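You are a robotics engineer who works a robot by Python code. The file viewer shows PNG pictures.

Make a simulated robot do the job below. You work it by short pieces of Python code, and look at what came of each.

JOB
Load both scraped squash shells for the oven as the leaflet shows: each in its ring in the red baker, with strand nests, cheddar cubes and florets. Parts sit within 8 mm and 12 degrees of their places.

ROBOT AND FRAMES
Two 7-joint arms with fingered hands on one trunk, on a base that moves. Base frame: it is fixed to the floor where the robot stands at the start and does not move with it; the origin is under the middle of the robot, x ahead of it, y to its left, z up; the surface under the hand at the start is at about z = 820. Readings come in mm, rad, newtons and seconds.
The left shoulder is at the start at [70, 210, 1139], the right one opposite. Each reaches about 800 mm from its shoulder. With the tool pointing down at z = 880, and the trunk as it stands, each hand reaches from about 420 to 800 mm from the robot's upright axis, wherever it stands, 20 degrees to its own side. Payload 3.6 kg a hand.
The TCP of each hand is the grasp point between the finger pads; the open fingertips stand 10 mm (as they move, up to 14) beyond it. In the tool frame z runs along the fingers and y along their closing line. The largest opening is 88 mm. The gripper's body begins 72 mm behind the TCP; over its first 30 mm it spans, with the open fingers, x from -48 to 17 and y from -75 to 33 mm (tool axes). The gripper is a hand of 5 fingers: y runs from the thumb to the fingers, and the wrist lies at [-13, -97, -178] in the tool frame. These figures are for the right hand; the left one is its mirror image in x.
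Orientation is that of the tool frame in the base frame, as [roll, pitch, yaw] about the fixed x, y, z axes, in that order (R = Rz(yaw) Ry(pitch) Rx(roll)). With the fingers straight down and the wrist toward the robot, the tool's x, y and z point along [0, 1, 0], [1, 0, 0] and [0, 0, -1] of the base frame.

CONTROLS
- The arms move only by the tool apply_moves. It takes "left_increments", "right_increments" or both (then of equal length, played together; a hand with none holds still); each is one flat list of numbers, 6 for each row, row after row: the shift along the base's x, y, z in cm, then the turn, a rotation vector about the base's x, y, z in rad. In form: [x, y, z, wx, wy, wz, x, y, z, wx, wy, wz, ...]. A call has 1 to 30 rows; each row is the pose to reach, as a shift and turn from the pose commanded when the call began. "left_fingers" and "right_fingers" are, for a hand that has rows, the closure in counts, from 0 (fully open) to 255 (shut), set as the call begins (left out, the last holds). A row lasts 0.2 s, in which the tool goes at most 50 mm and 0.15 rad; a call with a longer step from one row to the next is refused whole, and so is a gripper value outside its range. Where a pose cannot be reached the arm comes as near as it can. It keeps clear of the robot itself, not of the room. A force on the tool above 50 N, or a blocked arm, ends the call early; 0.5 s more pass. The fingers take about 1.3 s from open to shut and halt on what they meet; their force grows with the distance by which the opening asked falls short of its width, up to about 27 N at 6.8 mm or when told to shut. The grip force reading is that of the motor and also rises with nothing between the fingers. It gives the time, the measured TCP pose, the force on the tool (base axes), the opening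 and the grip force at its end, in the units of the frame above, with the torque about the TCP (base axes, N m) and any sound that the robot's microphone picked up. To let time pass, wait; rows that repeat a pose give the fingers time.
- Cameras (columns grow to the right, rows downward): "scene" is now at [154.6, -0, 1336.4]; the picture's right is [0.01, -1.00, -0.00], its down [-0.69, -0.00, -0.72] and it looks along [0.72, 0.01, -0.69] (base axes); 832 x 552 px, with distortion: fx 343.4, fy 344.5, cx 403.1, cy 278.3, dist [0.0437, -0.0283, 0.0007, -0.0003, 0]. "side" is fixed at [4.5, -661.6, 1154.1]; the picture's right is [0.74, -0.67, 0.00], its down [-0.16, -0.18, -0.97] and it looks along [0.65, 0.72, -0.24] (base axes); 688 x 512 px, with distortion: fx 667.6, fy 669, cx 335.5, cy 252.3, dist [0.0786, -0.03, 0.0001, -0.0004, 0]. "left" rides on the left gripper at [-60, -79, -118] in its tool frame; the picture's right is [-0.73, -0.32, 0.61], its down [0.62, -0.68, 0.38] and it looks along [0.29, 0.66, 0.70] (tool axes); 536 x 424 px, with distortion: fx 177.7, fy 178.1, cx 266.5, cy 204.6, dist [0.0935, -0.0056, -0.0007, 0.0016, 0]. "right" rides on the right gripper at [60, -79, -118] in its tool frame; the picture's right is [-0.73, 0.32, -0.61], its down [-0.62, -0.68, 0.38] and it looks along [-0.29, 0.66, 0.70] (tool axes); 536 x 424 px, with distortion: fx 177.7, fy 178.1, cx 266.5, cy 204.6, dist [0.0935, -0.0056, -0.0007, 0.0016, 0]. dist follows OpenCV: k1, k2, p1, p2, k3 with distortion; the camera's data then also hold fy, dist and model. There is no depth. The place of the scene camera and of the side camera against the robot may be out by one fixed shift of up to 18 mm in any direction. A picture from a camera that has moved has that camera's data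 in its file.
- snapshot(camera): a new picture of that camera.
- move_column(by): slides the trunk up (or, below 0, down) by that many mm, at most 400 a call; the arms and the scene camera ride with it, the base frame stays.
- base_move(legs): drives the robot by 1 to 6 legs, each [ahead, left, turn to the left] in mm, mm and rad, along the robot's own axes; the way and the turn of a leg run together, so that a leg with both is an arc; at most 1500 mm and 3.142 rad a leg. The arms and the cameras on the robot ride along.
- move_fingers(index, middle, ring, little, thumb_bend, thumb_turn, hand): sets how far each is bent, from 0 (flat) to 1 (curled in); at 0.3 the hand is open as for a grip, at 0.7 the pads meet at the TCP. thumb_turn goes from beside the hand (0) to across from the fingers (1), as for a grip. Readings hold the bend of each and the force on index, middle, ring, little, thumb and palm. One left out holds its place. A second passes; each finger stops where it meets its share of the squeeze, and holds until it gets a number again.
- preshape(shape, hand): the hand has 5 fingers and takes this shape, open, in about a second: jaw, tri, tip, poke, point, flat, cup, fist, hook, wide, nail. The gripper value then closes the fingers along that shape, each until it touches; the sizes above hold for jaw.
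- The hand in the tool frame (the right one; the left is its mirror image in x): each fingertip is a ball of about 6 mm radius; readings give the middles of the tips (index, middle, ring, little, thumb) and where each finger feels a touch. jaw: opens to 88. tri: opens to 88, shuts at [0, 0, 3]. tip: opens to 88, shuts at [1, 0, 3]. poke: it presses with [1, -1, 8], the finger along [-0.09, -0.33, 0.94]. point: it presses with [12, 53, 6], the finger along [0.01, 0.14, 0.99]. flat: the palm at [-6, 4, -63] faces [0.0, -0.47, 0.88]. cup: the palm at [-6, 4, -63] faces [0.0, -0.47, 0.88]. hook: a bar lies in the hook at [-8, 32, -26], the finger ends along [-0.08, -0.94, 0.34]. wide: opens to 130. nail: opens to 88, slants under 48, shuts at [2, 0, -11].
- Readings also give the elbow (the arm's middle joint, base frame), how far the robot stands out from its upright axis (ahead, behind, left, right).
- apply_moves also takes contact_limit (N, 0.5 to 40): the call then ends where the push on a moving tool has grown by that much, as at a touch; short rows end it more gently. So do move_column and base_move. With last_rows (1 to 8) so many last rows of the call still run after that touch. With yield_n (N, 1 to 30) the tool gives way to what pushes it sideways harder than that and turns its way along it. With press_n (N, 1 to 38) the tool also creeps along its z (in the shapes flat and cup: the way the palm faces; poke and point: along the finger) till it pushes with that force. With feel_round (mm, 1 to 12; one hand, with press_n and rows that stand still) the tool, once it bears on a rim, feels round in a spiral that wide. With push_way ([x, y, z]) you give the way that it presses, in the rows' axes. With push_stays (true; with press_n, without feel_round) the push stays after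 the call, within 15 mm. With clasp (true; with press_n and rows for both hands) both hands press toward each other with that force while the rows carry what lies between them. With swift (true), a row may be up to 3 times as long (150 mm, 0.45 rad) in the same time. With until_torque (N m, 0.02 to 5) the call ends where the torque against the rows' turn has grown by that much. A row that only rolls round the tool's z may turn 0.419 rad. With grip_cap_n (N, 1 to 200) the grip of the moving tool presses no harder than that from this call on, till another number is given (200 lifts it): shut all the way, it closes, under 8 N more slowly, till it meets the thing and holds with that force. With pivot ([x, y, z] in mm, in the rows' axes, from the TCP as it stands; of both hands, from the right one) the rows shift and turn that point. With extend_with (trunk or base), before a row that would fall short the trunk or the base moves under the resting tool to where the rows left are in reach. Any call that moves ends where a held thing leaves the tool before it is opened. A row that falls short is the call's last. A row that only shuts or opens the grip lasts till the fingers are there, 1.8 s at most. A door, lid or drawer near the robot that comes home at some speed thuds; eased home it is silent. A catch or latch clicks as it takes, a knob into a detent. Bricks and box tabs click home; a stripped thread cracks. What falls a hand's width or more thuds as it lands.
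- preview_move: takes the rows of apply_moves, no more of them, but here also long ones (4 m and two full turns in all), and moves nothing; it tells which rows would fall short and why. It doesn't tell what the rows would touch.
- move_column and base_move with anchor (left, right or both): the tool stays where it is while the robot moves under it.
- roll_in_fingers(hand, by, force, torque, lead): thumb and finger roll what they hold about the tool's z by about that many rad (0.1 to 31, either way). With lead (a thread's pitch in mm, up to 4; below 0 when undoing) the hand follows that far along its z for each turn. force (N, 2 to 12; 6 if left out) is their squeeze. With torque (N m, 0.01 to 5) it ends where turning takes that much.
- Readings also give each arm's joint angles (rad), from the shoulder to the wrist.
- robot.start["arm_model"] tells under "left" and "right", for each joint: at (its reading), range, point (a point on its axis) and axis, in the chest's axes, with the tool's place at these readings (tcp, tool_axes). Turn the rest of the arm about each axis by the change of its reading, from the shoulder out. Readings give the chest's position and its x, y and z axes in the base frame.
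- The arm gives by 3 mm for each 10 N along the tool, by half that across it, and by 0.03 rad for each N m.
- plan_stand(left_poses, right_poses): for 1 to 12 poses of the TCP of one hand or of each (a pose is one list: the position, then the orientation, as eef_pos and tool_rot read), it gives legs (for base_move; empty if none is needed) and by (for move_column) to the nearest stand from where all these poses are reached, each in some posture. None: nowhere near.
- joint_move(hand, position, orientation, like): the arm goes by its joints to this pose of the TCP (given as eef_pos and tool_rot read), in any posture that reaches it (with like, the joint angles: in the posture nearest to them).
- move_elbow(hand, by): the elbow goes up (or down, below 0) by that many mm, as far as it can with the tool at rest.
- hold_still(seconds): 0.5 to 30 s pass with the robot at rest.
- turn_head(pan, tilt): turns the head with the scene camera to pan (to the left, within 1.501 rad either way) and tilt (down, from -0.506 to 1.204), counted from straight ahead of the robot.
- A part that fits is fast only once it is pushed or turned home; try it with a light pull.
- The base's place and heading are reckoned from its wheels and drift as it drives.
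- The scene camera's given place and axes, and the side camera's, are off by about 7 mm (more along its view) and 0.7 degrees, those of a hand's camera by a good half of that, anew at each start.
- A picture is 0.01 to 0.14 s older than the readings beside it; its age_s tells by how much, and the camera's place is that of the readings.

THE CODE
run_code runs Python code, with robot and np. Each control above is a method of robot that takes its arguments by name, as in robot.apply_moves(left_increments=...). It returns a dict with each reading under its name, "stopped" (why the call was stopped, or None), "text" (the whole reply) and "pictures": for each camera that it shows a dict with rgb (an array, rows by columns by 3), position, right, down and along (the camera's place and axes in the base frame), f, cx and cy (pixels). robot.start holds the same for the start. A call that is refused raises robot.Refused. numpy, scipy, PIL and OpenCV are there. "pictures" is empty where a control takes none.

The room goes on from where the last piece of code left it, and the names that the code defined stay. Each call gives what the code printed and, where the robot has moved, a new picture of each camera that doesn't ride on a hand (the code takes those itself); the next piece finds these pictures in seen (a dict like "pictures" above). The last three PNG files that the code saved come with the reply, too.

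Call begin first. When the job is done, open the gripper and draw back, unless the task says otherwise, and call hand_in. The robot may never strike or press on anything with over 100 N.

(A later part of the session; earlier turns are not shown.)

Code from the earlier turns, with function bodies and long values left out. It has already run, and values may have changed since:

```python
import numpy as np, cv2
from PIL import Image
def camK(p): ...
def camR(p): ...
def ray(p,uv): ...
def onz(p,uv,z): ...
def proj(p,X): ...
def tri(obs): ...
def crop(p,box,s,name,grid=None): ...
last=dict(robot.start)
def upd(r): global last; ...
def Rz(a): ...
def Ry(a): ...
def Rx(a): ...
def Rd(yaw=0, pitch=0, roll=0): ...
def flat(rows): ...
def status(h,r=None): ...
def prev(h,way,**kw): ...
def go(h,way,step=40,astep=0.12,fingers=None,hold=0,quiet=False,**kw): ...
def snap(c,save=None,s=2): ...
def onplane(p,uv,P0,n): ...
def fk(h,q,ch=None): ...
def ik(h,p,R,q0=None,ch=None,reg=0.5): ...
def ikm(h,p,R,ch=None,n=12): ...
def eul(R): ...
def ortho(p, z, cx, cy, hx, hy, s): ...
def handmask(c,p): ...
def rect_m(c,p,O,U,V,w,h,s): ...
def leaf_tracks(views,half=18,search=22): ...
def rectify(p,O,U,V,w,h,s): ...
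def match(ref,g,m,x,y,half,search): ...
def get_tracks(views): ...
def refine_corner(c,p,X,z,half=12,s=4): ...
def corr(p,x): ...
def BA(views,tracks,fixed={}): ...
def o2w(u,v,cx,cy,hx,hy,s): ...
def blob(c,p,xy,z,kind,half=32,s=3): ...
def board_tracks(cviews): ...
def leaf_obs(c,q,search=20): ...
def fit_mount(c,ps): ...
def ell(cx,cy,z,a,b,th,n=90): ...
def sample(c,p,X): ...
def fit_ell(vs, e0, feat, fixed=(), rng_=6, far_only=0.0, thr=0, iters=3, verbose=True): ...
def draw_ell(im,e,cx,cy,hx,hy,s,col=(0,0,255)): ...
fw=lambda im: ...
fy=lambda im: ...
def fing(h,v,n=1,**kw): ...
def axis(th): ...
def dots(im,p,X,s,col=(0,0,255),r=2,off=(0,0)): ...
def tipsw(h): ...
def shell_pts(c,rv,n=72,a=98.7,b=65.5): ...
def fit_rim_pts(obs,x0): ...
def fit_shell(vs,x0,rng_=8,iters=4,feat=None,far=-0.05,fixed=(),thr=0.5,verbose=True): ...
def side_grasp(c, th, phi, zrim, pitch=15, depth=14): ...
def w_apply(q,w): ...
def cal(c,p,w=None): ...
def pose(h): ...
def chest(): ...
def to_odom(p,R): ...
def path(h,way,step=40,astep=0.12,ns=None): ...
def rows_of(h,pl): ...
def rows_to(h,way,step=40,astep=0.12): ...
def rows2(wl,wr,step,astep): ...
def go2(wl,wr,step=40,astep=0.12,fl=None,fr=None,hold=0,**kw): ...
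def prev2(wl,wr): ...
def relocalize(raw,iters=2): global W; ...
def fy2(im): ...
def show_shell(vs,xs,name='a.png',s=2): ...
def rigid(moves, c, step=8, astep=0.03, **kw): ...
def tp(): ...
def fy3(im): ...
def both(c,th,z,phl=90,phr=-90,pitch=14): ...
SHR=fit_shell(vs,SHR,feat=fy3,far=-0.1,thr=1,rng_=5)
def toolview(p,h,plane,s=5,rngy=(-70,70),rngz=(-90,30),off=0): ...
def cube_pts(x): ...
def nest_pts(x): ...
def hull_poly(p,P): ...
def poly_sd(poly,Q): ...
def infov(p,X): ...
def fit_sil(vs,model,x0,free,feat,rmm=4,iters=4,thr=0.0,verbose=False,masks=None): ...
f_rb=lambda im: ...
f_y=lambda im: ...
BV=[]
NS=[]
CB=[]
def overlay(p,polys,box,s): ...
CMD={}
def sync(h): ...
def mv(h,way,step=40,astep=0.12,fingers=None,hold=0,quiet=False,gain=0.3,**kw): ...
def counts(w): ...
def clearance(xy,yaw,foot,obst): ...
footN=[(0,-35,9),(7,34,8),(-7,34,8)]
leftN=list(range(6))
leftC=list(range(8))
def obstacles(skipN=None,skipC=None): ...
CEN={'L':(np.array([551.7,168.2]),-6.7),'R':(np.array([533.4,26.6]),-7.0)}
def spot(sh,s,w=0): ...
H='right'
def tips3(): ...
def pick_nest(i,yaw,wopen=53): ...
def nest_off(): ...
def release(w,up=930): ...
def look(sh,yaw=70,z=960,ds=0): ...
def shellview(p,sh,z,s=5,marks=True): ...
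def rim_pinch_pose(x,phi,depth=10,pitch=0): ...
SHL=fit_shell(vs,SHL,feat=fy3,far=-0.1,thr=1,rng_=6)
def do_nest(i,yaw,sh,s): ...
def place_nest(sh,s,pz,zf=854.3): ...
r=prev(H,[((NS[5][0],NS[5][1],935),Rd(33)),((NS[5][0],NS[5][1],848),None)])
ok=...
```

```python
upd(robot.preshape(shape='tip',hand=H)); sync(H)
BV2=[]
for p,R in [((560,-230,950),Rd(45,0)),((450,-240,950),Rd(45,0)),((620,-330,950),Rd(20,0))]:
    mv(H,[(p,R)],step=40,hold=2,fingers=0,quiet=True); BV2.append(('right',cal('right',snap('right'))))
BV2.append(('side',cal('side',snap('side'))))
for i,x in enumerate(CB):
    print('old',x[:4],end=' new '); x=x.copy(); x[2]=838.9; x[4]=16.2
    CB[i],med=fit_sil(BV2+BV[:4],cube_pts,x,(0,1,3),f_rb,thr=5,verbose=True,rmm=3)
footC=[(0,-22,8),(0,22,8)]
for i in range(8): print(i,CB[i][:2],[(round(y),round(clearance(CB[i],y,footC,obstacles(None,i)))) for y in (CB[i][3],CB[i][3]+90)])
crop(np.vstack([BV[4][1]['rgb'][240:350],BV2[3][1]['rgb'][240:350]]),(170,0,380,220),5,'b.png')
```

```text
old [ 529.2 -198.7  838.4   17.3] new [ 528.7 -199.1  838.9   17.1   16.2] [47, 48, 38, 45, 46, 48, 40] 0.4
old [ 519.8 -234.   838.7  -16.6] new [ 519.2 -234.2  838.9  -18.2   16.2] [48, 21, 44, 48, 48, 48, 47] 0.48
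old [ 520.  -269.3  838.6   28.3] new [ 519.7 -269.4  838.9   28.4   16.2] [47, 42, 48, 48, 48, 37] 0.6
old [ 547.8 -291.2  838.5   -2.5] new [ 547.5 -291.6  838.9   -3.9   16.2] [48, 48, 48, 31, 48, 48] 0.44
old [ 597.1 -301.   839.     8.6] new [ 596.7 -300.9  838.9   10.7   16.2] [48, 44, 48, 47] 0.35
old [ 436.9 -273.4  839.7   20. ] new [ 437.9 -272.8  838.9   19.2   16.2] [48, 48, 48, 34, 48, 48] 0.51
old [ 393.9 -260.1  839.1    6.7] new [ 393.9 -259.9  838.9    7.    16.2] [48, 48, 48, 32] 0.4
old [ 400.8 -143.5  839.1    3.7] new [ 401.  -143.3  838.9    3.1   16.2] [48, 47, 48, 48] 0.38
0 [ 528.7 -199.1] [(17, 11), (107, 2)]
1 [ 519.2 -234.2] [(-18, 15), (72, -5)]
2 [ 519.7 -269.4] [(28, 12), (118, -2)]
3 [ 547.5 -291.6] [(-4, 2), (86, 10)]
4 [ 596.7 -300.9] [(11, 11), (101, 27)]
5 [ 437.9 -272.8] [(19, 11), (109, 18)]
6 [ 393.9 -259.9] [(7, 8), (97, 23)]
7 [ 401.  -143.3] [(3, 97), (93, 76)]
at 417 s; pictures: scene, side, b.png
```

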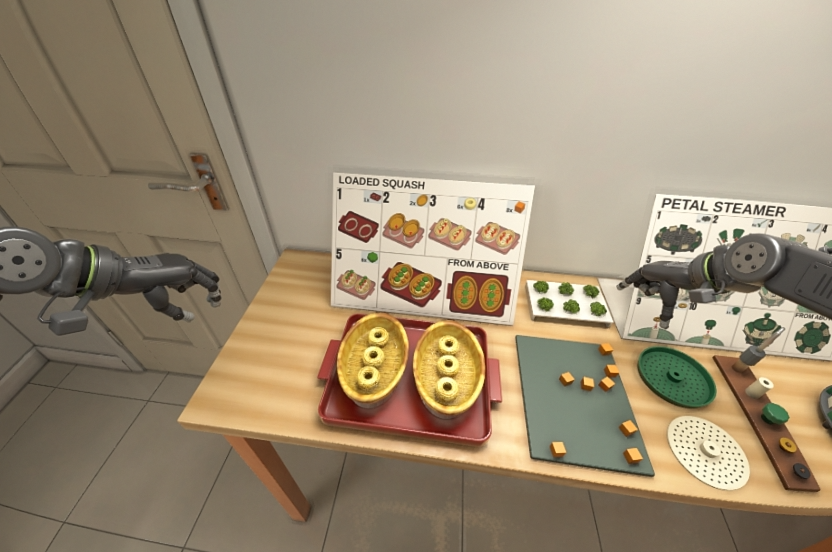

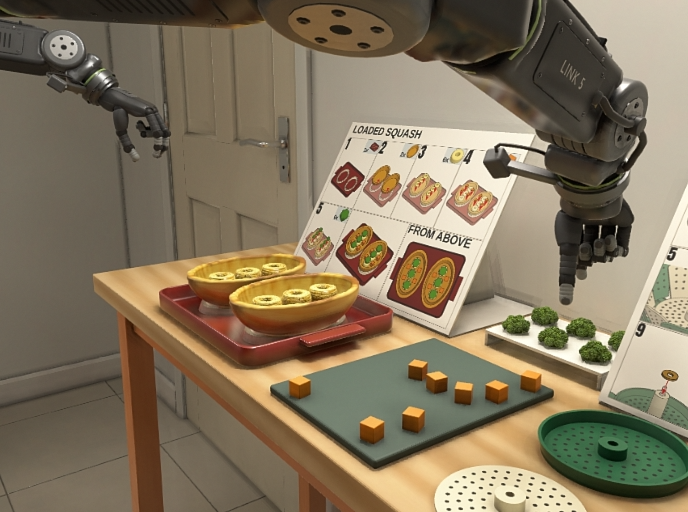

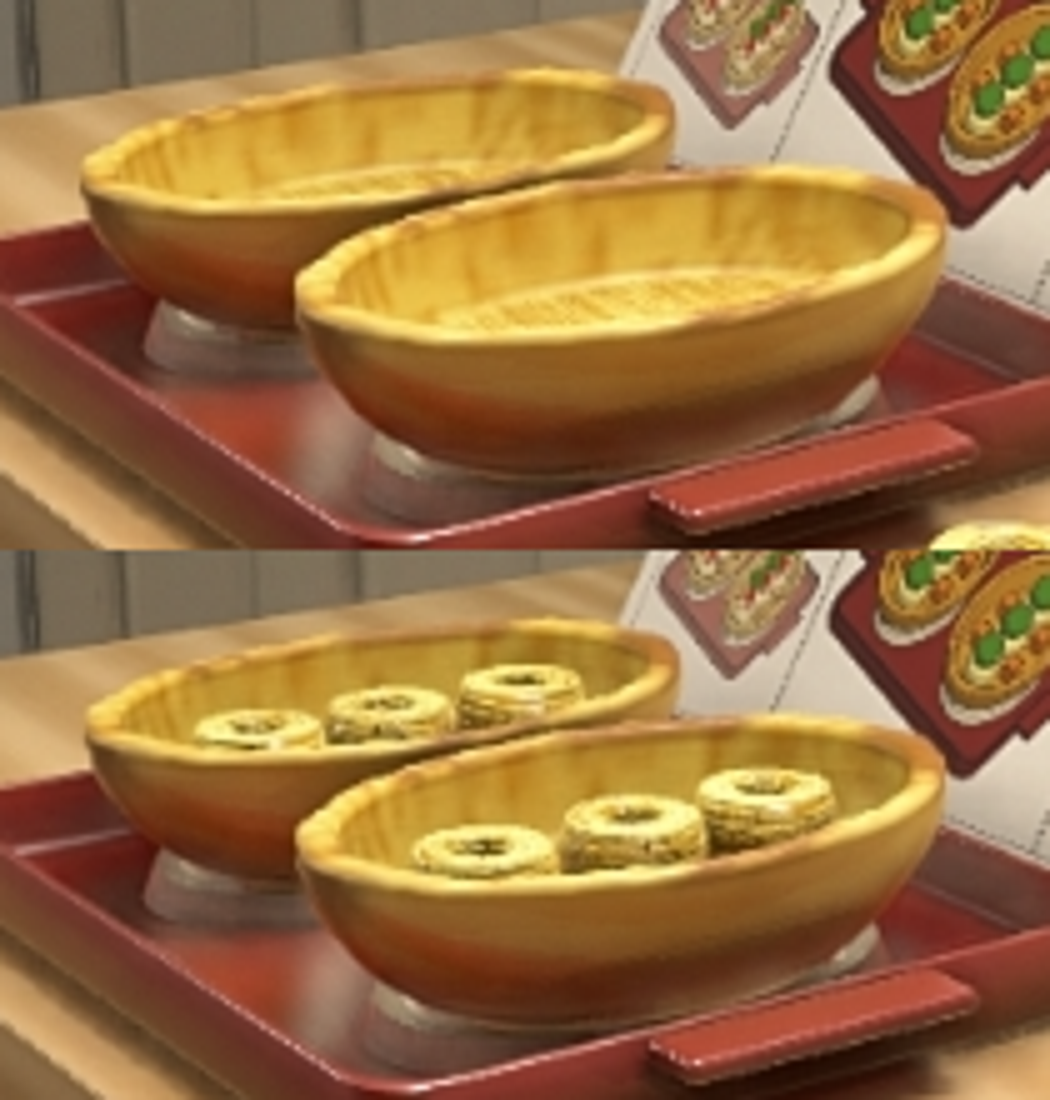

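```python
ZC=845.0
def tips2(): return [last[H+'_fingertips'][i] for i in(0,4)]
def pick_cube(i,yaw,wopen=27):
    x=CB[i]; R=Rd(yaw)
    mv(H,[((x[0],x[1],925),R,40),((x[0],x[1],868),R,25)],fingers=counts(wopen),hold=1,quiet=True,grip_cap_n=3)
    r=mv(H,[((x[0],x[1],ZC),R)],step=5,contact_limit=2.5); print('   ',tips2())
    if r['stopped']: return False
    e=pose(H)[0]-[x[0],x[1],ZC]
    if np.abs(e).max()>1.4:
        p,R_=CMD[H]; mv(H,[(p-0.7*e,R_)],gain=0); print('   ',tips2())
    mv(H,[(None,None)],fingers=255,hold=2,grip_cap_n=3); print('   ',tips2(),last.get('right_touch'))
    pg,Rg=pose(H)
    mv(H,[((x[0],x[1],ZC+10),R,4),((x[0],x[1],915),R,20)],hold=1); print('   ',tips2())
    return pg,Rg
f_o=lambda im: im[...,0]-im[...,2]
def inhand_cube(pg,Rg,x,name=None):
    p,R=pose(H); G=cal('right',snap('right')); Gs=cal('side',snap('side'))
    t=np.array(tips2()); loc=Rg.T@(x[:3]-pg); loc[1]=t[:,1].mean()
    c=p+R@loc; yaw=np.degrees(np.arctan2(R[1,1],R[0,1]))
    x0=np.array([c[0],c[1],c[2],yaw,16.2])
    im=overlay(G,[cube_pts(x0)],(230,205,290,270),12)
    u,v=proj(Gs,c)[0].astype(int); im2=overlay(Gs,[cube_pts(x0)],(u-30,v-35,u+30,v+30),12)
    if name: Image.fromarray(np.hstack([im,im2])).save(name)
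    return loc,G,Gs,x0
g=pick_cube(0,17.1)
loc,G,Gs,x0=inhand_cube(*g,CB[0],'a.png'); print(loc)
```

```text
right t=421.3 pos=[ 528.5 -199.   844. ] z=[-0.003, -0.002, -1.0] yaw=17.3 F=[0.4, -0.2, -1.5] T=[0.01, -0.03, 0.0] w=29.2 gf=0.1 ff=[0.0, 0.0, 0.0, 0.0, 0.0, 0.1] stopped=None
    [[1.2, 19.8, 3.2], [0.1, -20.6, 3.1]]
right t=422.8 pos=[ 528.5 -198.9  843.9] z=[-0.003, -0.002, -1.0] yaw=17.3 F=[-0.2, 0.5, 0.4] T=[0.02, 0.01, 0.04] w=11.7 gf=2.9 ff=[3.5, 0.1, 0.1, 0.0, 3.8, 0.1] stopped=None
    [[0.5, 12.4, 3.0], [-0.1, -12.8, 2.3]] [[0.2, 9.3, 3.7], None, None, None, [0.2, -8.0, 3.3]]
right t=424.6 pos=[ 528.5 -199.1  915.5] z=[-0.001, -0.001, -1.0] yaw=17.3 F=[-0.1, -0.3, 0.8] T=[0.02, 0.03, -0.01] w=11.4 gf=3.2 ff=[3.6, 0.0, 0.0, 0.1, 3.6, 0.1] stopped=None
    [[0.5, 12.4, 3.0], [-0.1, -12.8, 2.3]]
[-0.3 -0.2  5. ]
at 425 s; pictures: scene, side, a.png
```

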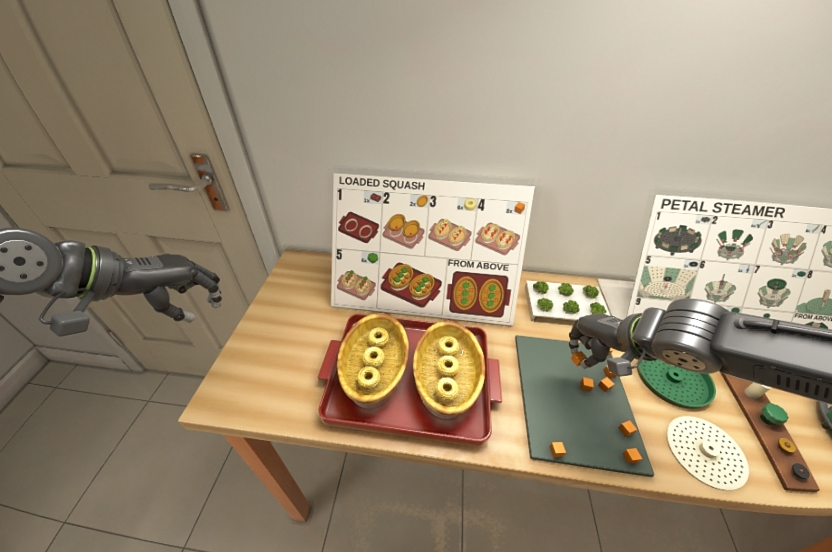

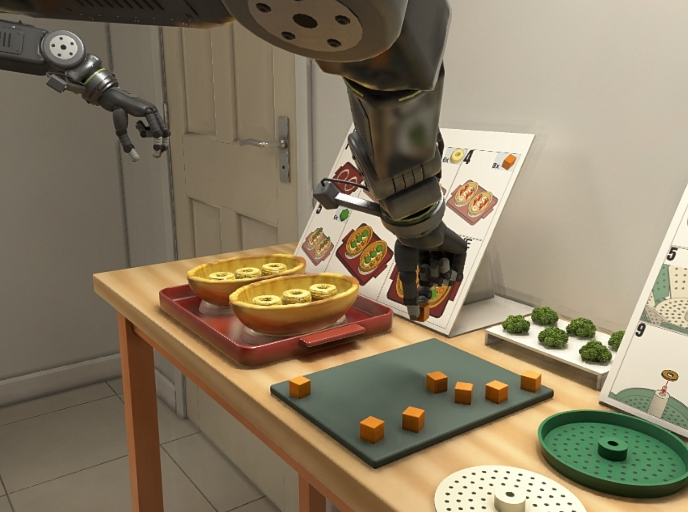

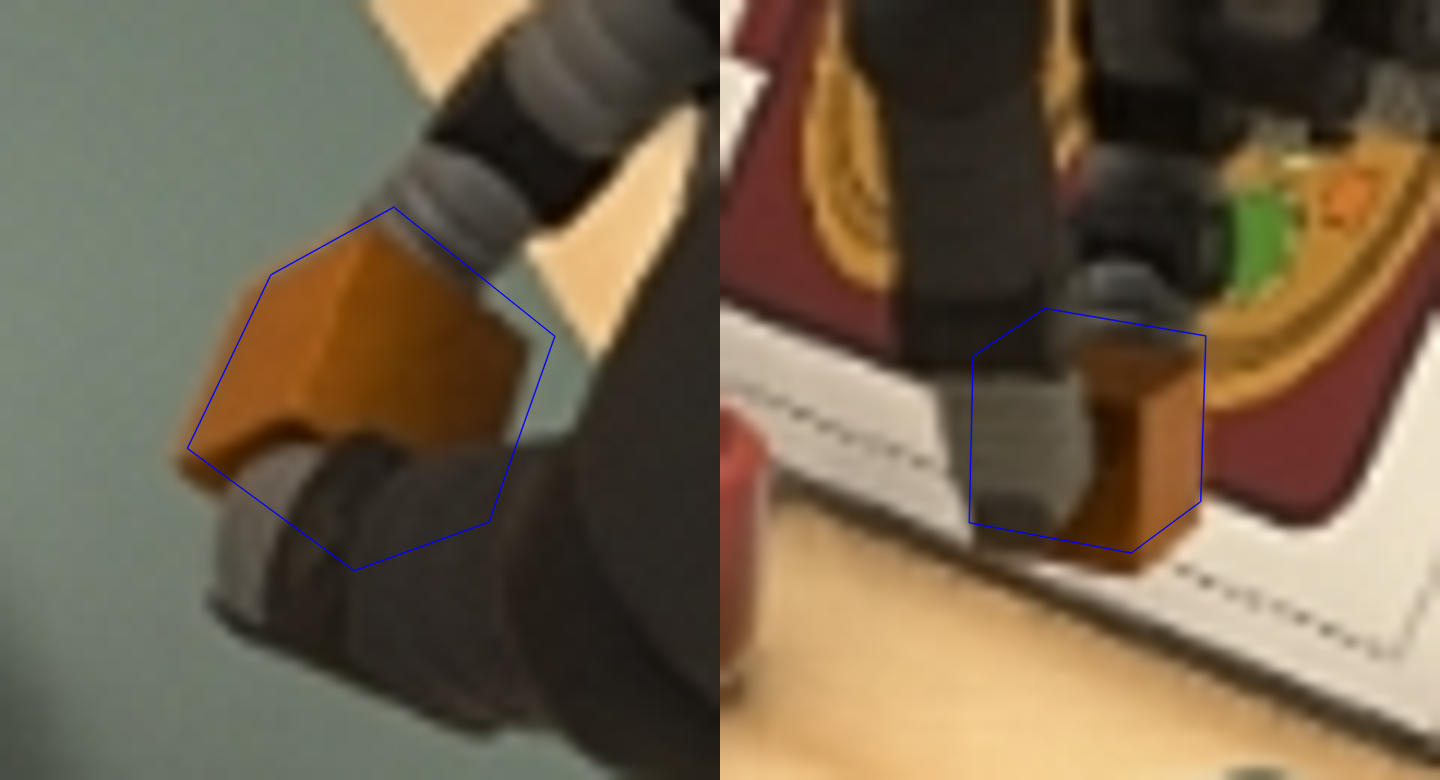

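```python
def place_cube(sh,s,w,pg,loc,zf=854.5,dyaw=0):
    yaw=CEN[sh][1]+dyaw; R=Rd(yaw); off=R@np.array([loc[0],loc[1],0]); xy=spot(sh,s,w)-off[:2]
    dz=pg[2]-830.5
    mv(H,[((xy[0],xy[1],920),R,35),((xy[0],xy[1],zf+dz+28),R,12)],hold=1,quiet=True)
    e=pose(H)[0][:2]-xy; print('hover err',e,last['right_joint angles'])
    r=mv(H,[((xy[0],xy[1],zf+dz+5),R)],step=4,contact_limit=2.0,quiet=True)
    if not r['stopped']: r=mv(H,[((xy[0],xy[1],zf+dz-2),R)],step=1,contact_limit=1.4)
    else: status(H)
    fl=pose(H)[0][2]-dz; print('   ',tips2(),'floor',fl,'xy err',pose(H)[0][:2]-xy)
    return fl<zf+3
def release2(w,up=925):
    p,R=CMD[H]
    mv(H,[(None,None)],fingers=counts(w),hold=2); print('   ',tips2())
    mv(H,[((p[0],p[1],p[2]+24),R,6),((p[0],p[1],up),R,20)],quiet=True)
leftC.remove(0)
ok=place_cube('L',22.8,-30.2,g[0],loc)
snap('right','b.png')
if ok:
    release2(20)
    v3=look('L',60,980,-15)
    Image.fromarray(shellview(v3,'L',870.5,5)).save('a.png')
```

```text
hover err [1.2 1.9] [1.45, 0.159, -1.958, 1.546, 0.752, -1.237, 1.815]
right t=431.8 pos=[573.  134.9 870.2] z=[0.005, 0.003, -1.0] yaw=-6.3 F=[-0.9, -0.1, 0.5] T=[0.0, 0.02, 0.02] w=12.7 gf=2.9 ff=[3.8, 0.0, 0.1, 0.0, 3.7, 0.0] stopped=stopped in row 7 (right hand): the force on the tool changed by as much as was asked; the commanded pose now lies on the row's line, as far along as the tool got
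    [[0.5, 12.4, 3.0], [-0.2, -13.3, 2.3]] floor 856.8000000000001 xy err [ 0.7 -0.6]
right t=433.4 pos=[573.1 134.9 870.1] z=[0.005, 0.004, -1.0] yaw=-6.3 F=[0.0, 0.0, 0.0] T=[0.0, -0.02, 0.01] w=18.5 gf=0.0 ff=[0.0, 0.0, 0.0, 0.0, 0.1, 0.0] stopped=None
    [[0.5, 15.6, 3.8], [0.0, -16.8, 2.9]]
at 438 s; pictures: scene, side, b.png, a.png
```

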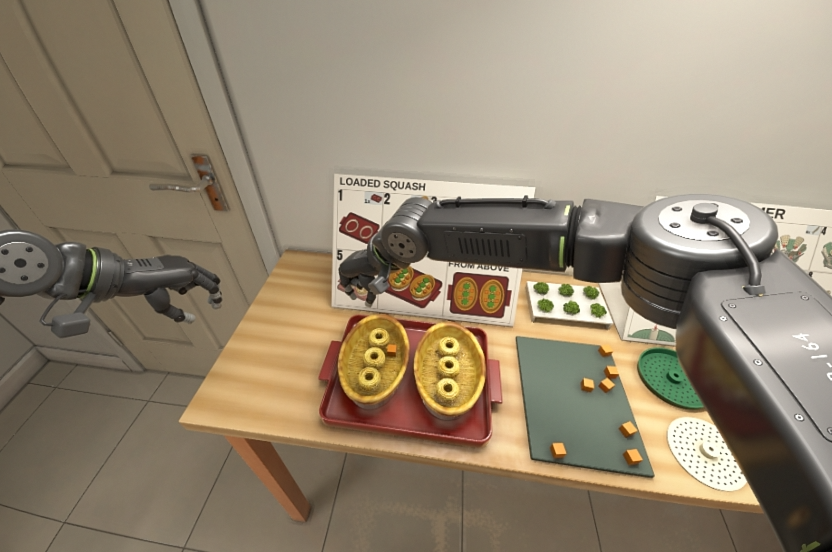

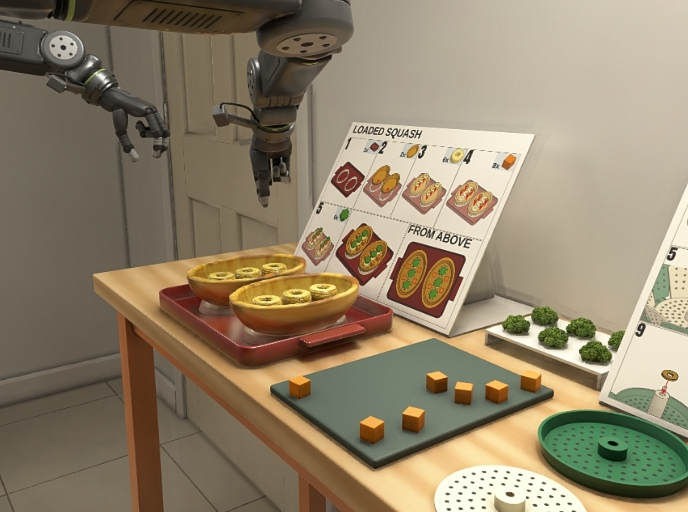

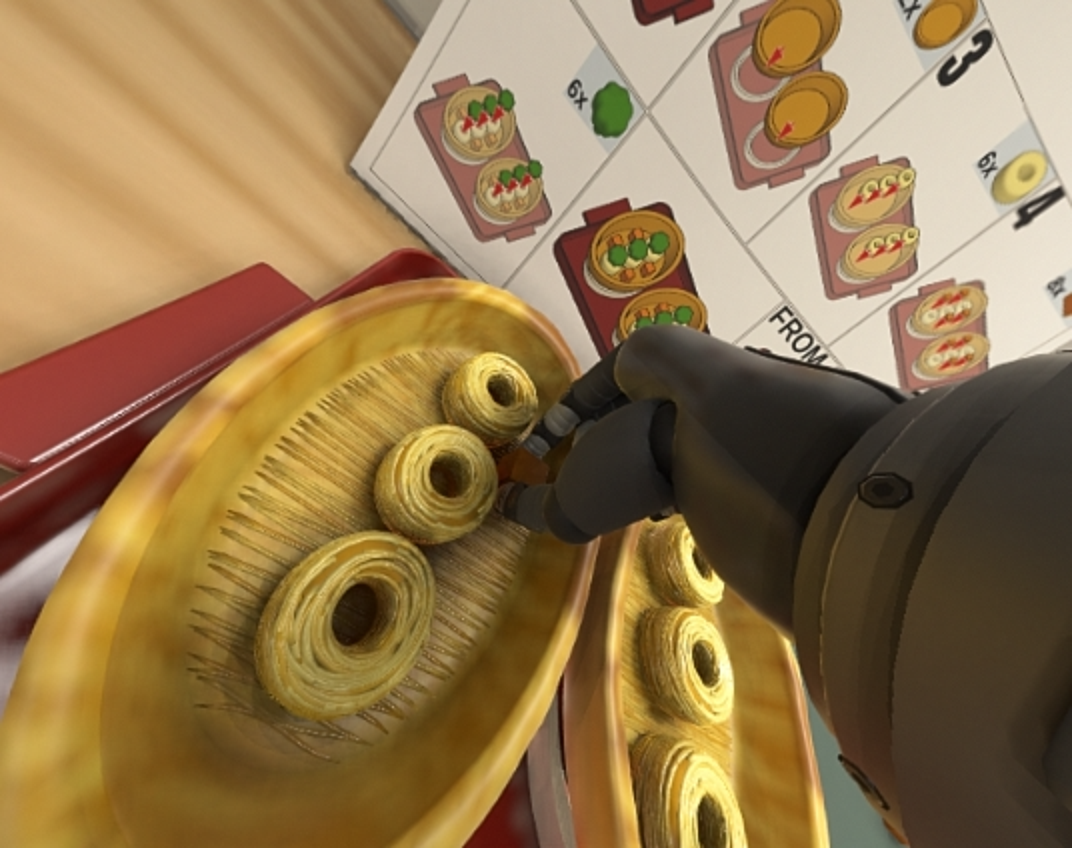

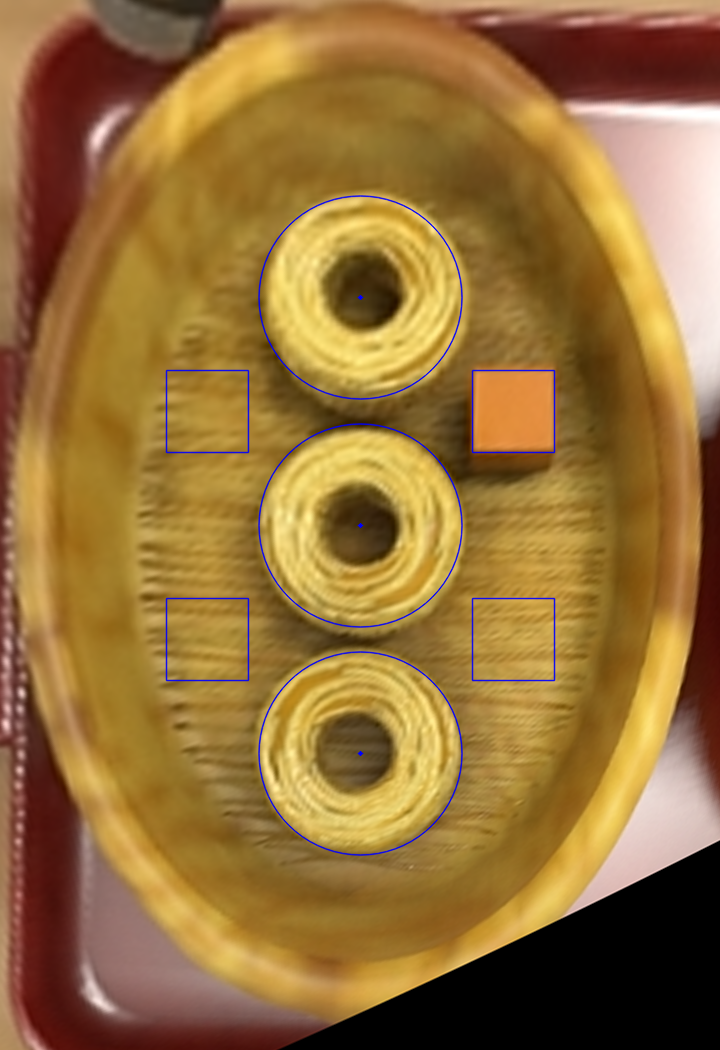

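```python
def do_cube(i,yaw,sh,s,w):
    print('--- cube',i,'clear',round(clearance(CB[i],yaw,footC,obstacles(None,i))))
    r=robot.preview_move(right_increments=flat(rows_to(H,[((CB[i][0],CB[i][1],925),Rd(yaw)),((CB[i][0],CB[i][1],ZC),None)],100,0.3)))
    if 'short' in r['text']: print(r['text'][:400]); return False
    g=pick_cube(i,yaw)
    if not g or not 9<last['right_gripper_width']<16: print('pick problem'); return False
    leftC.remove(i)
    loc,G,Gs,x0=inhand_cube(*g,CB[i]); INH.append(overlay(G,[cube_pts(x0)],(235,210,285,265),7)); print('loc',loc)
    if not place_cube(sh,s,w,g[0],loc,zf=855.3): print('place problem'); return False
    release2(20); return True
INH=[]
ok=do_cube(1,-18,'L',-22.8,-30.2) and do_cube(2,28.4,'L',22.8,29.6) and do_cube(4,10.5,'L',-22.8,30.0)
if ok:
    v3=look('L',60,980,-15)
    Image.fromarray(shellview(v3,'L',870.5,5)).save('a.png')
Image.fromarray(np.hstack(INH)).save('b.png')
```

```text
--- cube 1 clear 15
right t=443.2 pos=[ 517.9 -235.   845.7] z=[-0.0, 0.001, -1.0] yaw=-18.0 F=[1.1, -0.1, -0.5] T=[-0.03, -0.01, 0.0] w=25.1 gf=0.1 ff=[0.0, 0.0, 0.0, 0.0, 0.0, 0.1] stopped=None
    [[0.8, 20.6, 3.9], [0.2, -20.1, 3.8]]
right t=444.5 pos=[ 517.8 -235.2  845.6] z=[-0.0, 0.001, -1.0] yaw=-18.0 F=[0.4, 0.3, -0.7] T=[-0.01, -0.01, -0.01] w=10.5 gf=2.8 ff=[3.9, 0.0, 0.1, 0.0, 3.9, 0.0] stopped=None
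    [[1.1, 12.9, 3.7], [-0.4, -14.2, 2.7]] [[-0.8, 7.7, 4.0], None, None, None, [0.0, -9.2, 2.3]]
right t=446.4 pos=[ 519.5 -233.4  913.6] z=[-0.002, -0.0, -1.0] yaw=-18.3 F=[-0.5, 0.4, -0.5] T=[0.03, 0.0, 0.01] w=11.1 gf=3.0 ff=[4.2, 0.0, 0.1, 0.0, 4.2, 0.0] stopped=None
    [[1.1, 12.9, 3.7], [0.6, -12.8, 2.3]]
loc [1.4 0.  6.7]
hover err [-0.3  1.7] [1.532, 0.117, -2.091, 1.7, 0.777, -1.262, 2.016]
right t=453.7 pos=[527.3 140.3 868.9] z=[0.001, -0.006, -1.0] yaw=-6.7 F=[0.4, 0.0, 0.1] T=[-0.02, 0.02, 0.03] w=11.2 gf=2.4 ff=[4.4, 0.1, 0.0, 0.1, 4.4, 0.0] stopped=stopped in row 8 (right hand): the force on the tool changed by as much as was asked; the commanded pose now lies on the row's line, as far along as the tool got
    [[1.1, 12.9, 3.7], [-0.3, -13.0, 3.6]] floor 853.8 xy err [0.7 1.4]
right t=455.3 pos=[527.4 140.3 868.9] z=[0.002, -0.006, -1.0] yaw=-6.7 F=[-0.1, -0.1, 0.3] T=[0.02, -0.02, 0.02] w=17.7 gf=0.1 ff=[0.0, 0.0, 0.1, 0.0, 0.1, 0.1] stopped=None
    [[0.4, 16.4, 3.9], [-0.7, -18.2, 3.0]]
--- cube 2 clear 14
right t=463.2 pos=[ 519.7 -269.4  846.4] z=[-0.001, 0.001, -1.0] yaw=28.5 F=[0.0, 0.2, 0.3] T=[0.01, -0.01, 0.01] w=27.2 gf=0.1 ff=[0.1, 0.1, 0.0, 0.0, 0.0, 0.0] stopped=None
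    [[-0.7, 20.5, 2.3], [1.1, -20.3, 2.8]]
right t=464.7 pos=[ 519.5 -269.5  846.3] z=[-0.001, 0.001, -1.0] yaw=28.5 F=[-0.4, 0.3, -0.1] T=[0.01, -0.02, -0.03] w=12.3 gf=3.0 ff=[3.7, 0.0, 0.0, 0.1, 3.7, 0.1] stopped=None
    [[0.7, 14.3, 3.4], [-0.2, -11.5, 2.7]] [[0.0, 9.3, 3.2], None, None, None, [-0.2, -7.1, 2.7]]
right t=466.5 pos=[ 520.8 -270.2  915. ] z=[-0.001, 0.001, -1.0] yaw=28.5 F=[0.1, 0.1, -0.7] T=[-0.01, -0.04, 0.02] w=12.3 gf=3.0 ff=[3.7, 0.1, 0.1, 0.0, 3.6, 0.0] stopped=None
    [[0.7, 14.3, 3.4], [-0.2, -11.5, 2.7]]
loc [-0.   1.4  7.4]
hover err [-0.  -1.4] [1.37, -0.012, -1.874, 1.335, 0.75, -1.274, 1.737]
right t=475.0 pos=[577.  195.9 870. ] z=[0.004, -0.003, -1.0] yaw=-6.2 F=[0.0, 0.0, -0.1] T=[0.02, -0.03, -0.01] w=11.7 gf=3.2 ff=[3.9, 0.0, 0.0, 0.1, 3.9, 0.0] stopped=stopped in row 7 (right hand): the force on the tool changed by as much as was asked; the commanded pose now lies on the row's line, as far along as the tool got
    [[0.5, 14.1, 3.8], [-0.1, -12.3, 2.3]] floor 854.2 xy err [-0.4  1. ]
right t=476.8 pos=[577.  195.9 869.9] z=[0.004, -0.003, -1.0] yaw=-6.2 F=[-0.1, -0.1, 0.2] T=[0.0, -0.03, -0.03] w=20.5 gf=0.0 ff=[0.0, 0.1, 0.1, 0.0, 0.1, 0.1] stopped=None
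    [[-0.7, 16.5, 3.7], [-0.6, -17.0, 1.7]]
--- cube 4 clear 11
right t=484.9 pos=[ 596.5 -301.6  844.7] z=[-0.003, 0.003, -1.0] yaw=10.3 F=[-1.2, 0.4, 0.0] T=[-0.01, 0.01, -0.01] w=26.7 gf=0.0 ff=[0.0, 0.0, 0.0, 0.0, 0.1, 0.0] stopped=None
    [[0.5, 20.1, 3.5], [0.5, -20.6, 1.9]]
right t=486.1 pos=[ 596.7 -301.4  844.3] z=[-0.003, 0.003, -1.0] yaw=10.3 F=[0.4, -0.3, 0.7] T=[-0.01, 0.0, 0.01] w=11.7 gf=2.9 ff=[4.0, 0.1, 0.0, 0.0, 4.0, 0.1] stopped=None
    [[0.4, 10.1, 4.0], [-0.2, -15.0, 2.0]] [[0.0, 5.3, 3.4], None, None, None, [-0.1, -10.9, 2.2]]
right t=487.9 pos=[ 597.2 -300.9  915.1] z=[-0.004, -0.003, -1.0] yaw=10.8 F=[-0.2, -0.2, 0.9] T=[0.0, -0.01, 0.01] w=11.9 gf=3.3 ff=[4.1, 0.0, 0.1, 0.0, 3.9, 0.0] stopped=None
    [[0.4, 10.1, 4.0], [-0.2, -15.0, 2.0]]
loc [ 0.4 -2.5  5.4]
hover err [-0.8 -0.4] [1.435, -0.021, -1.951, 1.499, 0.787, -1.337, 1.895]
right t=496.4 pos=[536.3 200.5 870.3] z=[0.0, -0.004, -1.0] yaw=-6.5 F=[0.9, -0.2, 0.7] T=[0.02, -0.02, -0.02] w=7.9 gf=3.2 ff=[3.7, 0.2, 0.0, 0.0, 3.8, 0.1] stopped=stopped in row 8 (right hand): the force on the tool changed by as much as was asked; the commanded pose now lies on the row's line, as far along as the tool got
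    [[1.5, 9.9, 3.8], [1.2, -14.8, 3.5]] floor 856.5 xy err [0.4 1. ]
right t=497.9 pos=[536.4 200.4 870.1] z=[0.0, -0.004, -1.0] yaw=-6.5 F=[0.6, 0.1, -0.5] T=[0.0, -0.02, 0.04] w=21.6 gf=0.0 ff=[0.0, 0.1, 0.0, 0.0, 0.1, 0.0] stopped=None
    [[-0.6, 17.1, 2.9], [0.2, -16.8, 3.2]]
at 503 s; pictures: scene, side, a.png, b.png
```

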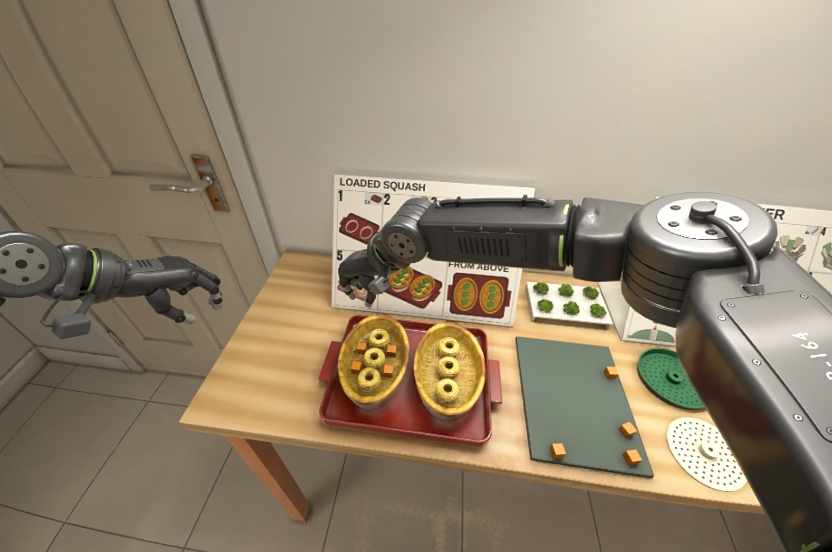

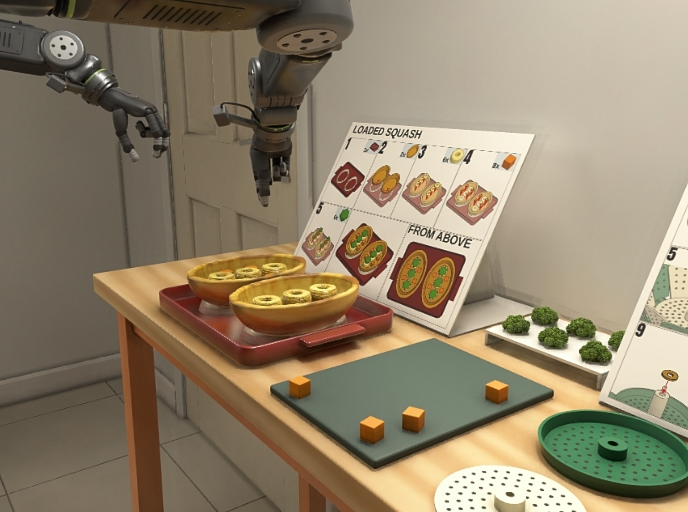

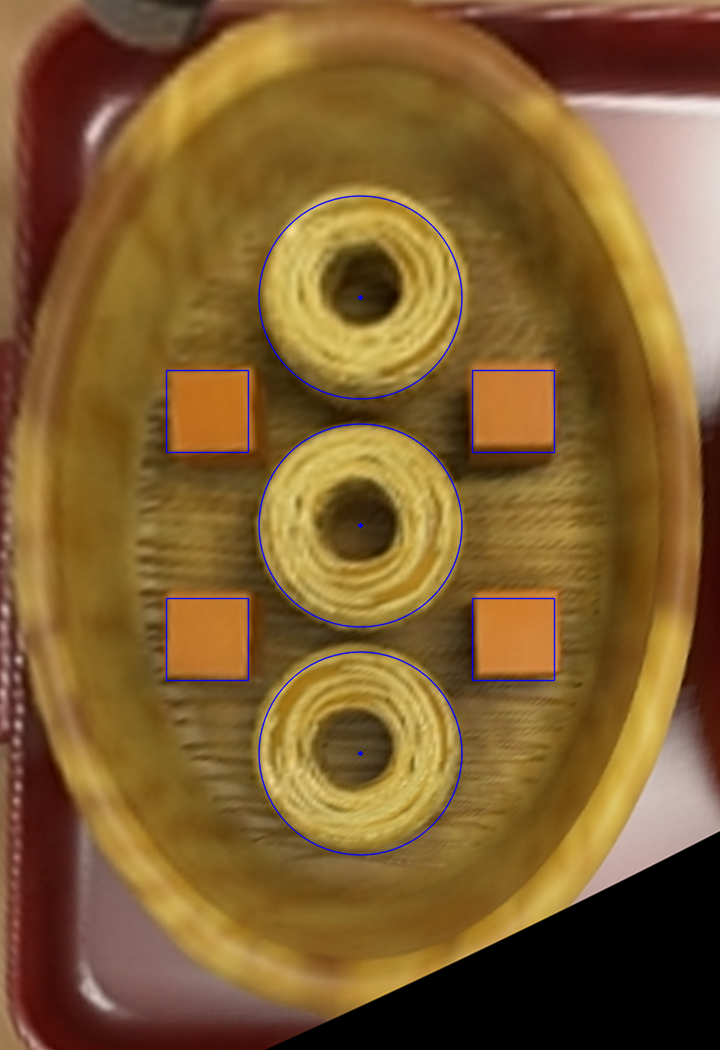

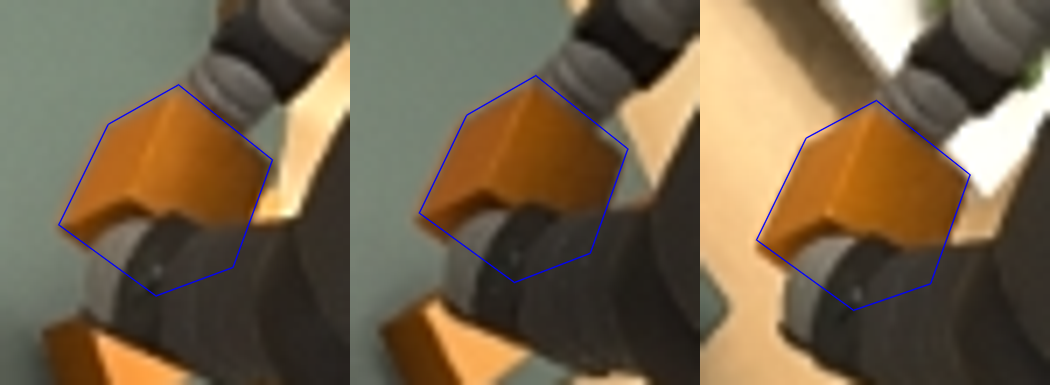

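```python
INH=[]
ok=do_cube(3,-3.5,'R',22.8,29.8) and do_cube(5,19.4,'R',-22.8,30.0) and do_cube(6,7,'R',22.8,-30.2) and do_cube(7,3.3,'R',-22.8,-30.2)
if ok:
    v4=look('R',60,980,-15)
    Image.fromarray(shellview(v4,'R',870.5,5)).save('a.png')
if INH: Image.fromarray(np.hstack(INH)).save('b.png')
```

```text
--- cube 3 clear 70
right t=508.6 pos=[ 548.3 -290.4  845.4] z=[-0.002, -0.003, -1.0] yaw=-3.3 F=[0.2, -0.3, 0.3] T=[0.04, 0.03, -0.03] w=25.8 gf=0.1 ff=[0.0, 0.0, 0.0, 0.0, 0.0, 0.0] stopped=None
    [[1.2, 20.4, 3.3], [0.4, -20.1, 2.9]]
right t=510.0 pos=[ 548.4 -290.4  845.1] z=[-0.002, -0.003, -1.0] yaw=-3.3 F=[0.3, -0.1, 0.9] T=[-0.03, -0.04, 0.01] w=8.2 gf=2.4 ff=[4.6, 0.0, 0.0, 0.0, 4.6, 0.0] stopped=None
    [[-0.4, 13.1, 3.9], [0.4, -13.6, 3.3]] [[-0.4, 9.2, 4.2], None, None, None, [0.0, -8.0, 3.0]]
right t=511.7 pos=[ 545.5 -292.   914.8] z=[-0.001, 0.003, -1.0] yaw=-3.4 F=[0.0, -0.6, -0.1] T=[0.02, 0.0, 0.0] w=8.6 gf=3.0 ff=[4.4, 0.1, 0.0, 0.1, 4.5, 0.0] stopped=None
    [[-0.4, 13.1, 3.9], [0.4, -12.4, 3.4]]
pick problem
at 512 s; pictures: scene, side
```

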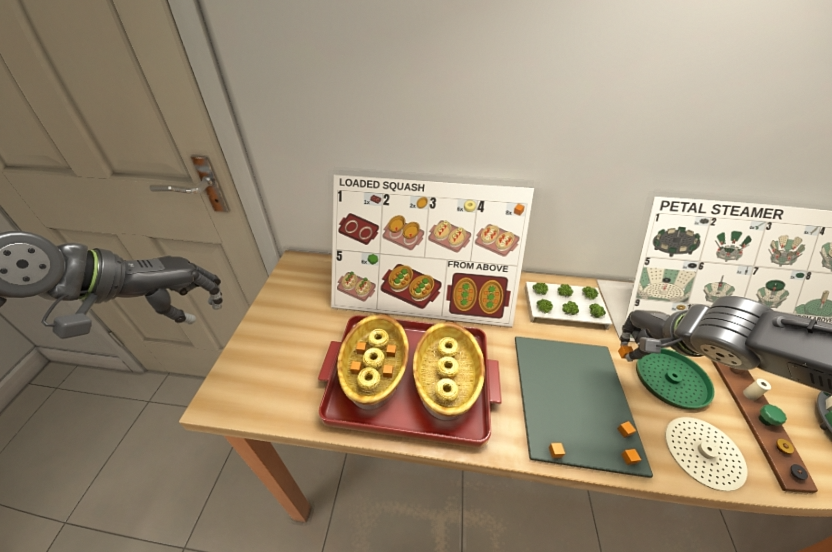

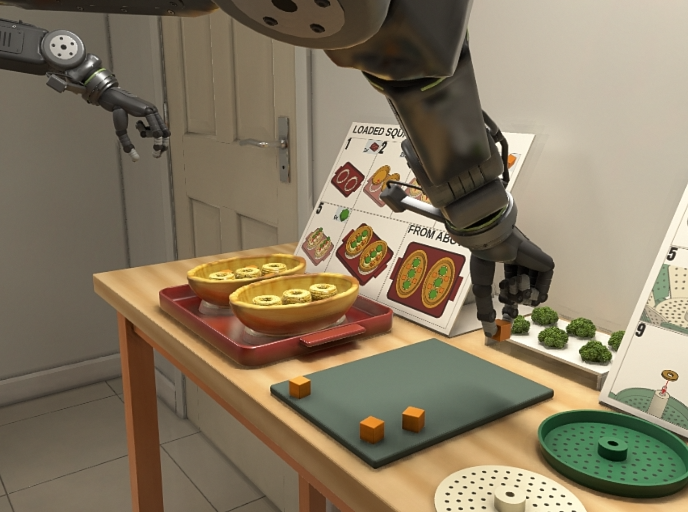

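```python
def do_cube(i,yaw,sh,s,w,g=None):
    if g is None:
        print('--- cube',i,'clear',round(clearance(CB[i],yaw,footC,obstacles(None,i))))
        r=robot.preview_move(right_increments=flat(rows_to(H,[((CB[i][0],CB[i][1],925),Rd(yaw)),((CB[i][0],CB[i][1],ZC),None)],100,0.3)))
        if 'short' in r['text']: print(r['text'][:400]); return False
        g=pick_cube(i,yaw)
    t=tips2()
    if not g or not 22<t[0][1]-t[1][1]<30: print('pick problem'); return False
    leftC.remove(i)
    loc,G,Gs,x0=inhand_cube(*g,CB[i]); INH.append(overlay(G,[cube_pts(x0)],(235,210,285,265),7)); print('loc',loc)
    if not place_cube(sh,s,w,g[0],loc,zf=855.3): print('place problem'); return False
    release2(20); return True
ok=do_cube(3,-3.5,'R',22.8,29.8,g=(np.array([548.4,-290.4,845.1]),Rd(-3.3))) and do_cube(5,19.4,'R',-22.8,30.0) and do_cube(6,7,'R',22.8,-30.2) and do_cube(7,3.3,'R',-22.8,-30.2)
if ok:
    v4=look('R',60,980,-15)
    Image.fromarray(shellview(v4,'R',870.5,5)).save('a.png')
if INH: Image.fromarray(np.hstack(INH)).save('b.png')
```

```text
loc [-1.3  0.3  6.2]
hover err [ 0.7 -0.2] [1.456, 0.419, -1.963, 1.777, 0.67, -1.239, 1.81]
right t=519.5 pos=[559.7  53.7 870.6] z=[-0.001, 0.0, -1.0] yaw=-7.3 F=[-0.2, -0.5, 0.2] T=[-0.01, 0.02, 0.0] w=7.9 gf=3.3 ff=[4.5, 0.1, 0.1, 0.0, 4.5, 0.0] stopped=stopped in row 8 (right hand): the force on the tool changed by as much as was asked; the commanded pose now lies on the row's line, as far along as the tool got
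    [[-0.1, 12.1, 4.3], [-0.6, -12.6, 3.2]] floor 856.0 xy err [-0.  -0.5]
right t=521.1 pos=[559.7  53.7 870.7] z=[-0.001, 0.0, -1.0] yaw=-7.3 F=[0.3, 0.1, 0.1] T=[-0.02, 0.03, -0.01] w=21.8 gf=0.2 ff=[0.0, 0.1, 0.0, 0.0, 0.0, 0.1] stopped=None
    [[-0.2, 16.9, 2.7], [0.3, -17.1, 2.4]]
--- cube 5 clear 11
right t=528.1 pos=[ 437.9 -273.2  845.4] z=[-0.001, 0.005, -1.0] yaw=19.4 F=[-0.2, -0.2, -0.2] T=[-0.02, -0.01, -0.03] w=26.8 gf=0.1 ff=[0.1, 0.0, 0.1, 0.0, 0.0, 0.0] stopped=None
    [[-0.2, 18.6, 3.0], [-0.9, -20.8, 1.6]]
right t=529.7 pos=[ 438.  -272.7  845.8] z=[-0.001, 0.005, -1.0] yaw=19.5 F=[0.8, 0.0, 0.8] T=[0.0, -0.03, 0.01] w=7.9 gf=3.7 ff=[4.1, 0.1, 0.1, 0.1, 3.7, 0.0] stopped=None
    [[-0.2, 12.7, 4.3], [0.3, -14.3, 3.2]] [[0.1, 7.5, 3.5], None, None, None, [0.2, -8.6, 3.5]]
right t=531.5 pos=[ 438.5 -272.2  914.3] z=[0.004, -0.004, -1.0] yaw=19.5 F=[-0.4, -0.4, 0.1] T=[0.01, 0.02, -0.01] w=7.5 gf=3.1 ff=[3.7, 0.0, 0.1, 0.0, 3.7, 0.0] stopped=None
    [[-0.2, 12.7, 4.3], [0.3, -14.3, 3.2]]
loc [-0.1 -0.8  6.9]
hover err [-0.7  0. ] [1.567, 0.367, -2.128, 1.93, 0.674, -1.267, 2.033]
right t=539.4 pos=[515.6  59.3 870.2] z=[-0.005, -0.001, -1.0] yaw=-7.2 F=[0.3, -0.4, 0.6] T=[0.02, 0.02, 0.02] w=7.5 gf=2.7 ff=[3.9, 0.0, 0.0, 0.0, 3.7, 0.0] stopped=stopped in row 7 (right hand): the force on the tool changed by as much as was asked; the commanded pose now lies on the row's line, as far along as the tool got
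    [[-0.2, 12.7, 4.3], [0.3, -14.3, 3.2]] floor 854.9000000000001 xy err [0.  0.4]
right t=540.9 pos=[515.6  59.3 870.2] z=[-0.005, -0.001, -1.0] yaw=-7.2 F=[-0.1, 0.1, 0.6] T=[0.0, 0.01, -0.03] w=20.5 gf=0.1 ff=[0.1, 0.0, 0.0, 0.0, 0.1, 0.1] stopped=None
    [[0.0, 16.9, 3.4], [-0.5, -17.3, 2.1]]
--- cube 6 clear 95
right t=548.1 pos=[ 393.7 -260.5  845.1] z=[0.003, -0.002, -1.0] yaw=6.9 F=[0.0, 0.2, 0.5] T=[-0.02, -0.01, 0.0] w=25.3 gf=0.1 ff=[0.0, 0.0, 0.1, 0.1, 0.0, 0.0] stopped=None
    [[0.5, 20.2, 3.6], [0.9, -20.2, 1.7]]
right t=549.5 pos=[ 393.5 -260.5  845.1] z=[0.003, -0.002, -1.0] yaw=6.8 F=[-0.4, 0.3, -0.8] T=[-0.02, -0.02, 0.0] w=12.3 gf=3.0 ff=[3.8, 0.1, 0.0, 0.0, 3.8, 0.0] stopped=None
    [[0.4, 12.0, 4.1], [-0.7, -15.1, 1.9]] [[0.8, 7.6, 4.0], None, None, None, [-0.3, -9.5, 2.0]]
right t=551.3 pos=[ 392.8 -260.2  914.2] z=[0.002, -0.004, -1.0] yaw=6.9 F=[-1.0, 0.2, -0.3] T=[-0.02, 0.01, 0.01] w=11.0 gf=2.7 ff=[3.7, 0.0, 0.0, 0.0, 3.7, 0.0] stopped=None
    [[0.4, 12.0, 4.1], [-0.1, -15.1, 3.2]]
loc [ 0.5 -1.5  6.2]
hover err [ 1.5 -1.3] [1.41, 0.616, -1.941, 1.869, 0.593, -1.196, 1.733]
right t=558.9 pos=[554.2  -6.5 869.1] z=[0.002, 0.002, -1.0] yaw=-7.0 F=[-0.6, -0.9, 0.7] T=[0.01, 0.02, -0.01] w=11.0 gf=3.0 ff=[3.8, 0.0, 0.0, 0.0, 3.8, 0.1] stopped=stopped in row 7 (right hand): the force on the tool changed by as much as was asked; the commanded pose now lies on the row's line, as far along as the tool got
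    [[1.0, 9.8, 4.4], [-0.1, -15.1, 3.2]] floor 854.5 xy err [0.2 0.7]
right t=560.5 pos=[554.4  -7.2 869.4] z=[0.002, 0.002, -1.0] yaw=-7.0 F=[-0.3, -0.8, 0.0] T=[0.0, 0.02, -0.01] w=21.3 gf=0.1 ff=[0.1, 0.1, 0.0, 0.0, 0.0, 0.0] stopped=None
    [[0.0, 16.5, 3.7], [-1.1, -16.7, 1.8]]
--- cube 7 clear 99
right t=566.2 pos=[ 400.6 -143.2  844.3] z=[0.0, 0.004, -1.0] yaw=3.2 F=[0.3, -0.9, -1.2] T=[0.0, 0.0, -0.02] w=27.0 gf=0.1 ff=[0.0, 0.1, 0.0, 0.0, 0.0, 0.0] stopped=None
    [[-0.6, 19.7, 2.8], [0.3, -20.0, 1.7]]
right t=567.5 pos=[ 400.6 -143.4  844.2] z=[0.0, 0.004, -1.0] yaw=3.2 F=[0.6, -0.5, 0.2] T=[0.0, 0.03, -0.01] w=12.1 gf=2.9 ff=[3.8, 0.0, 0.0, 0.0, 4.0, 0.0] stopped=None
    [[0.2, 12.3, 3.7], [-0.4, -13.5, 2.3]] [[0.0, 7.9, 3.8], None, None, None, [0.1, -8.1, 3.0]]
right t=569.3 pos=[ 400.4 -142.5  915.8] z=[0.0, 0.004, -1.0] yaw=3.2 F=[-0.2, 0.1, -0.4] T=[0.01, -0.02, 0.03] w=10.6 gf=3.0 ff=[3.7, 0.1, 0.0, 0.0, 3.6, 0.1] stopped=None
    [[0.2, 12.3, 3.7], [-0.6, -12.8, 2.2]]
loc [ 0.1 -0.2  5.3]
hover err [-0.8  1.3] [1.468, 0.618, -2.028, 2.046, 0.565, -1.295, 1.88]
right t=575.0 pos=[506.1  -2.3 871.4] z=[0.001, 0.001, -1.0] yaw=-7.2 F=[0.3, -0.4, -0.2] T=[-0.01, -0.02, -0.02] w=11.3 gf=3.2 ff=[4.0, 0.0, 0.1, 0.1, 3.9, 0.0] stopped=stopped in row 7 (right hand): the force on the tool changed by as much as was asked; the commanded pose now lies on the row's line, as far along as the tool got
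    [[0.2, 12.3, 3.7], [0.2, -13.3, 2.9]] floor 857.6999999999999 xy err [-1.4 -1.3]
right t=576.8 pos=[506.1  -2.3 871.5] z=[0.001, 0.001, -1.0] yaw=-7.2 F=[-0.1, 0.3, -1.0] T=[0.01, 0.04, -0.02] w=19.0 gf=0.0 ff=[0.1, 0.0, 0.0, 0.0, 0.0, 0.0] stopped=None
    [[-0.4, 16.9, 2.9], [0.4, -18.7, 3.0]]
at 581 s; pictures: scene, side, a.png, b.png
```

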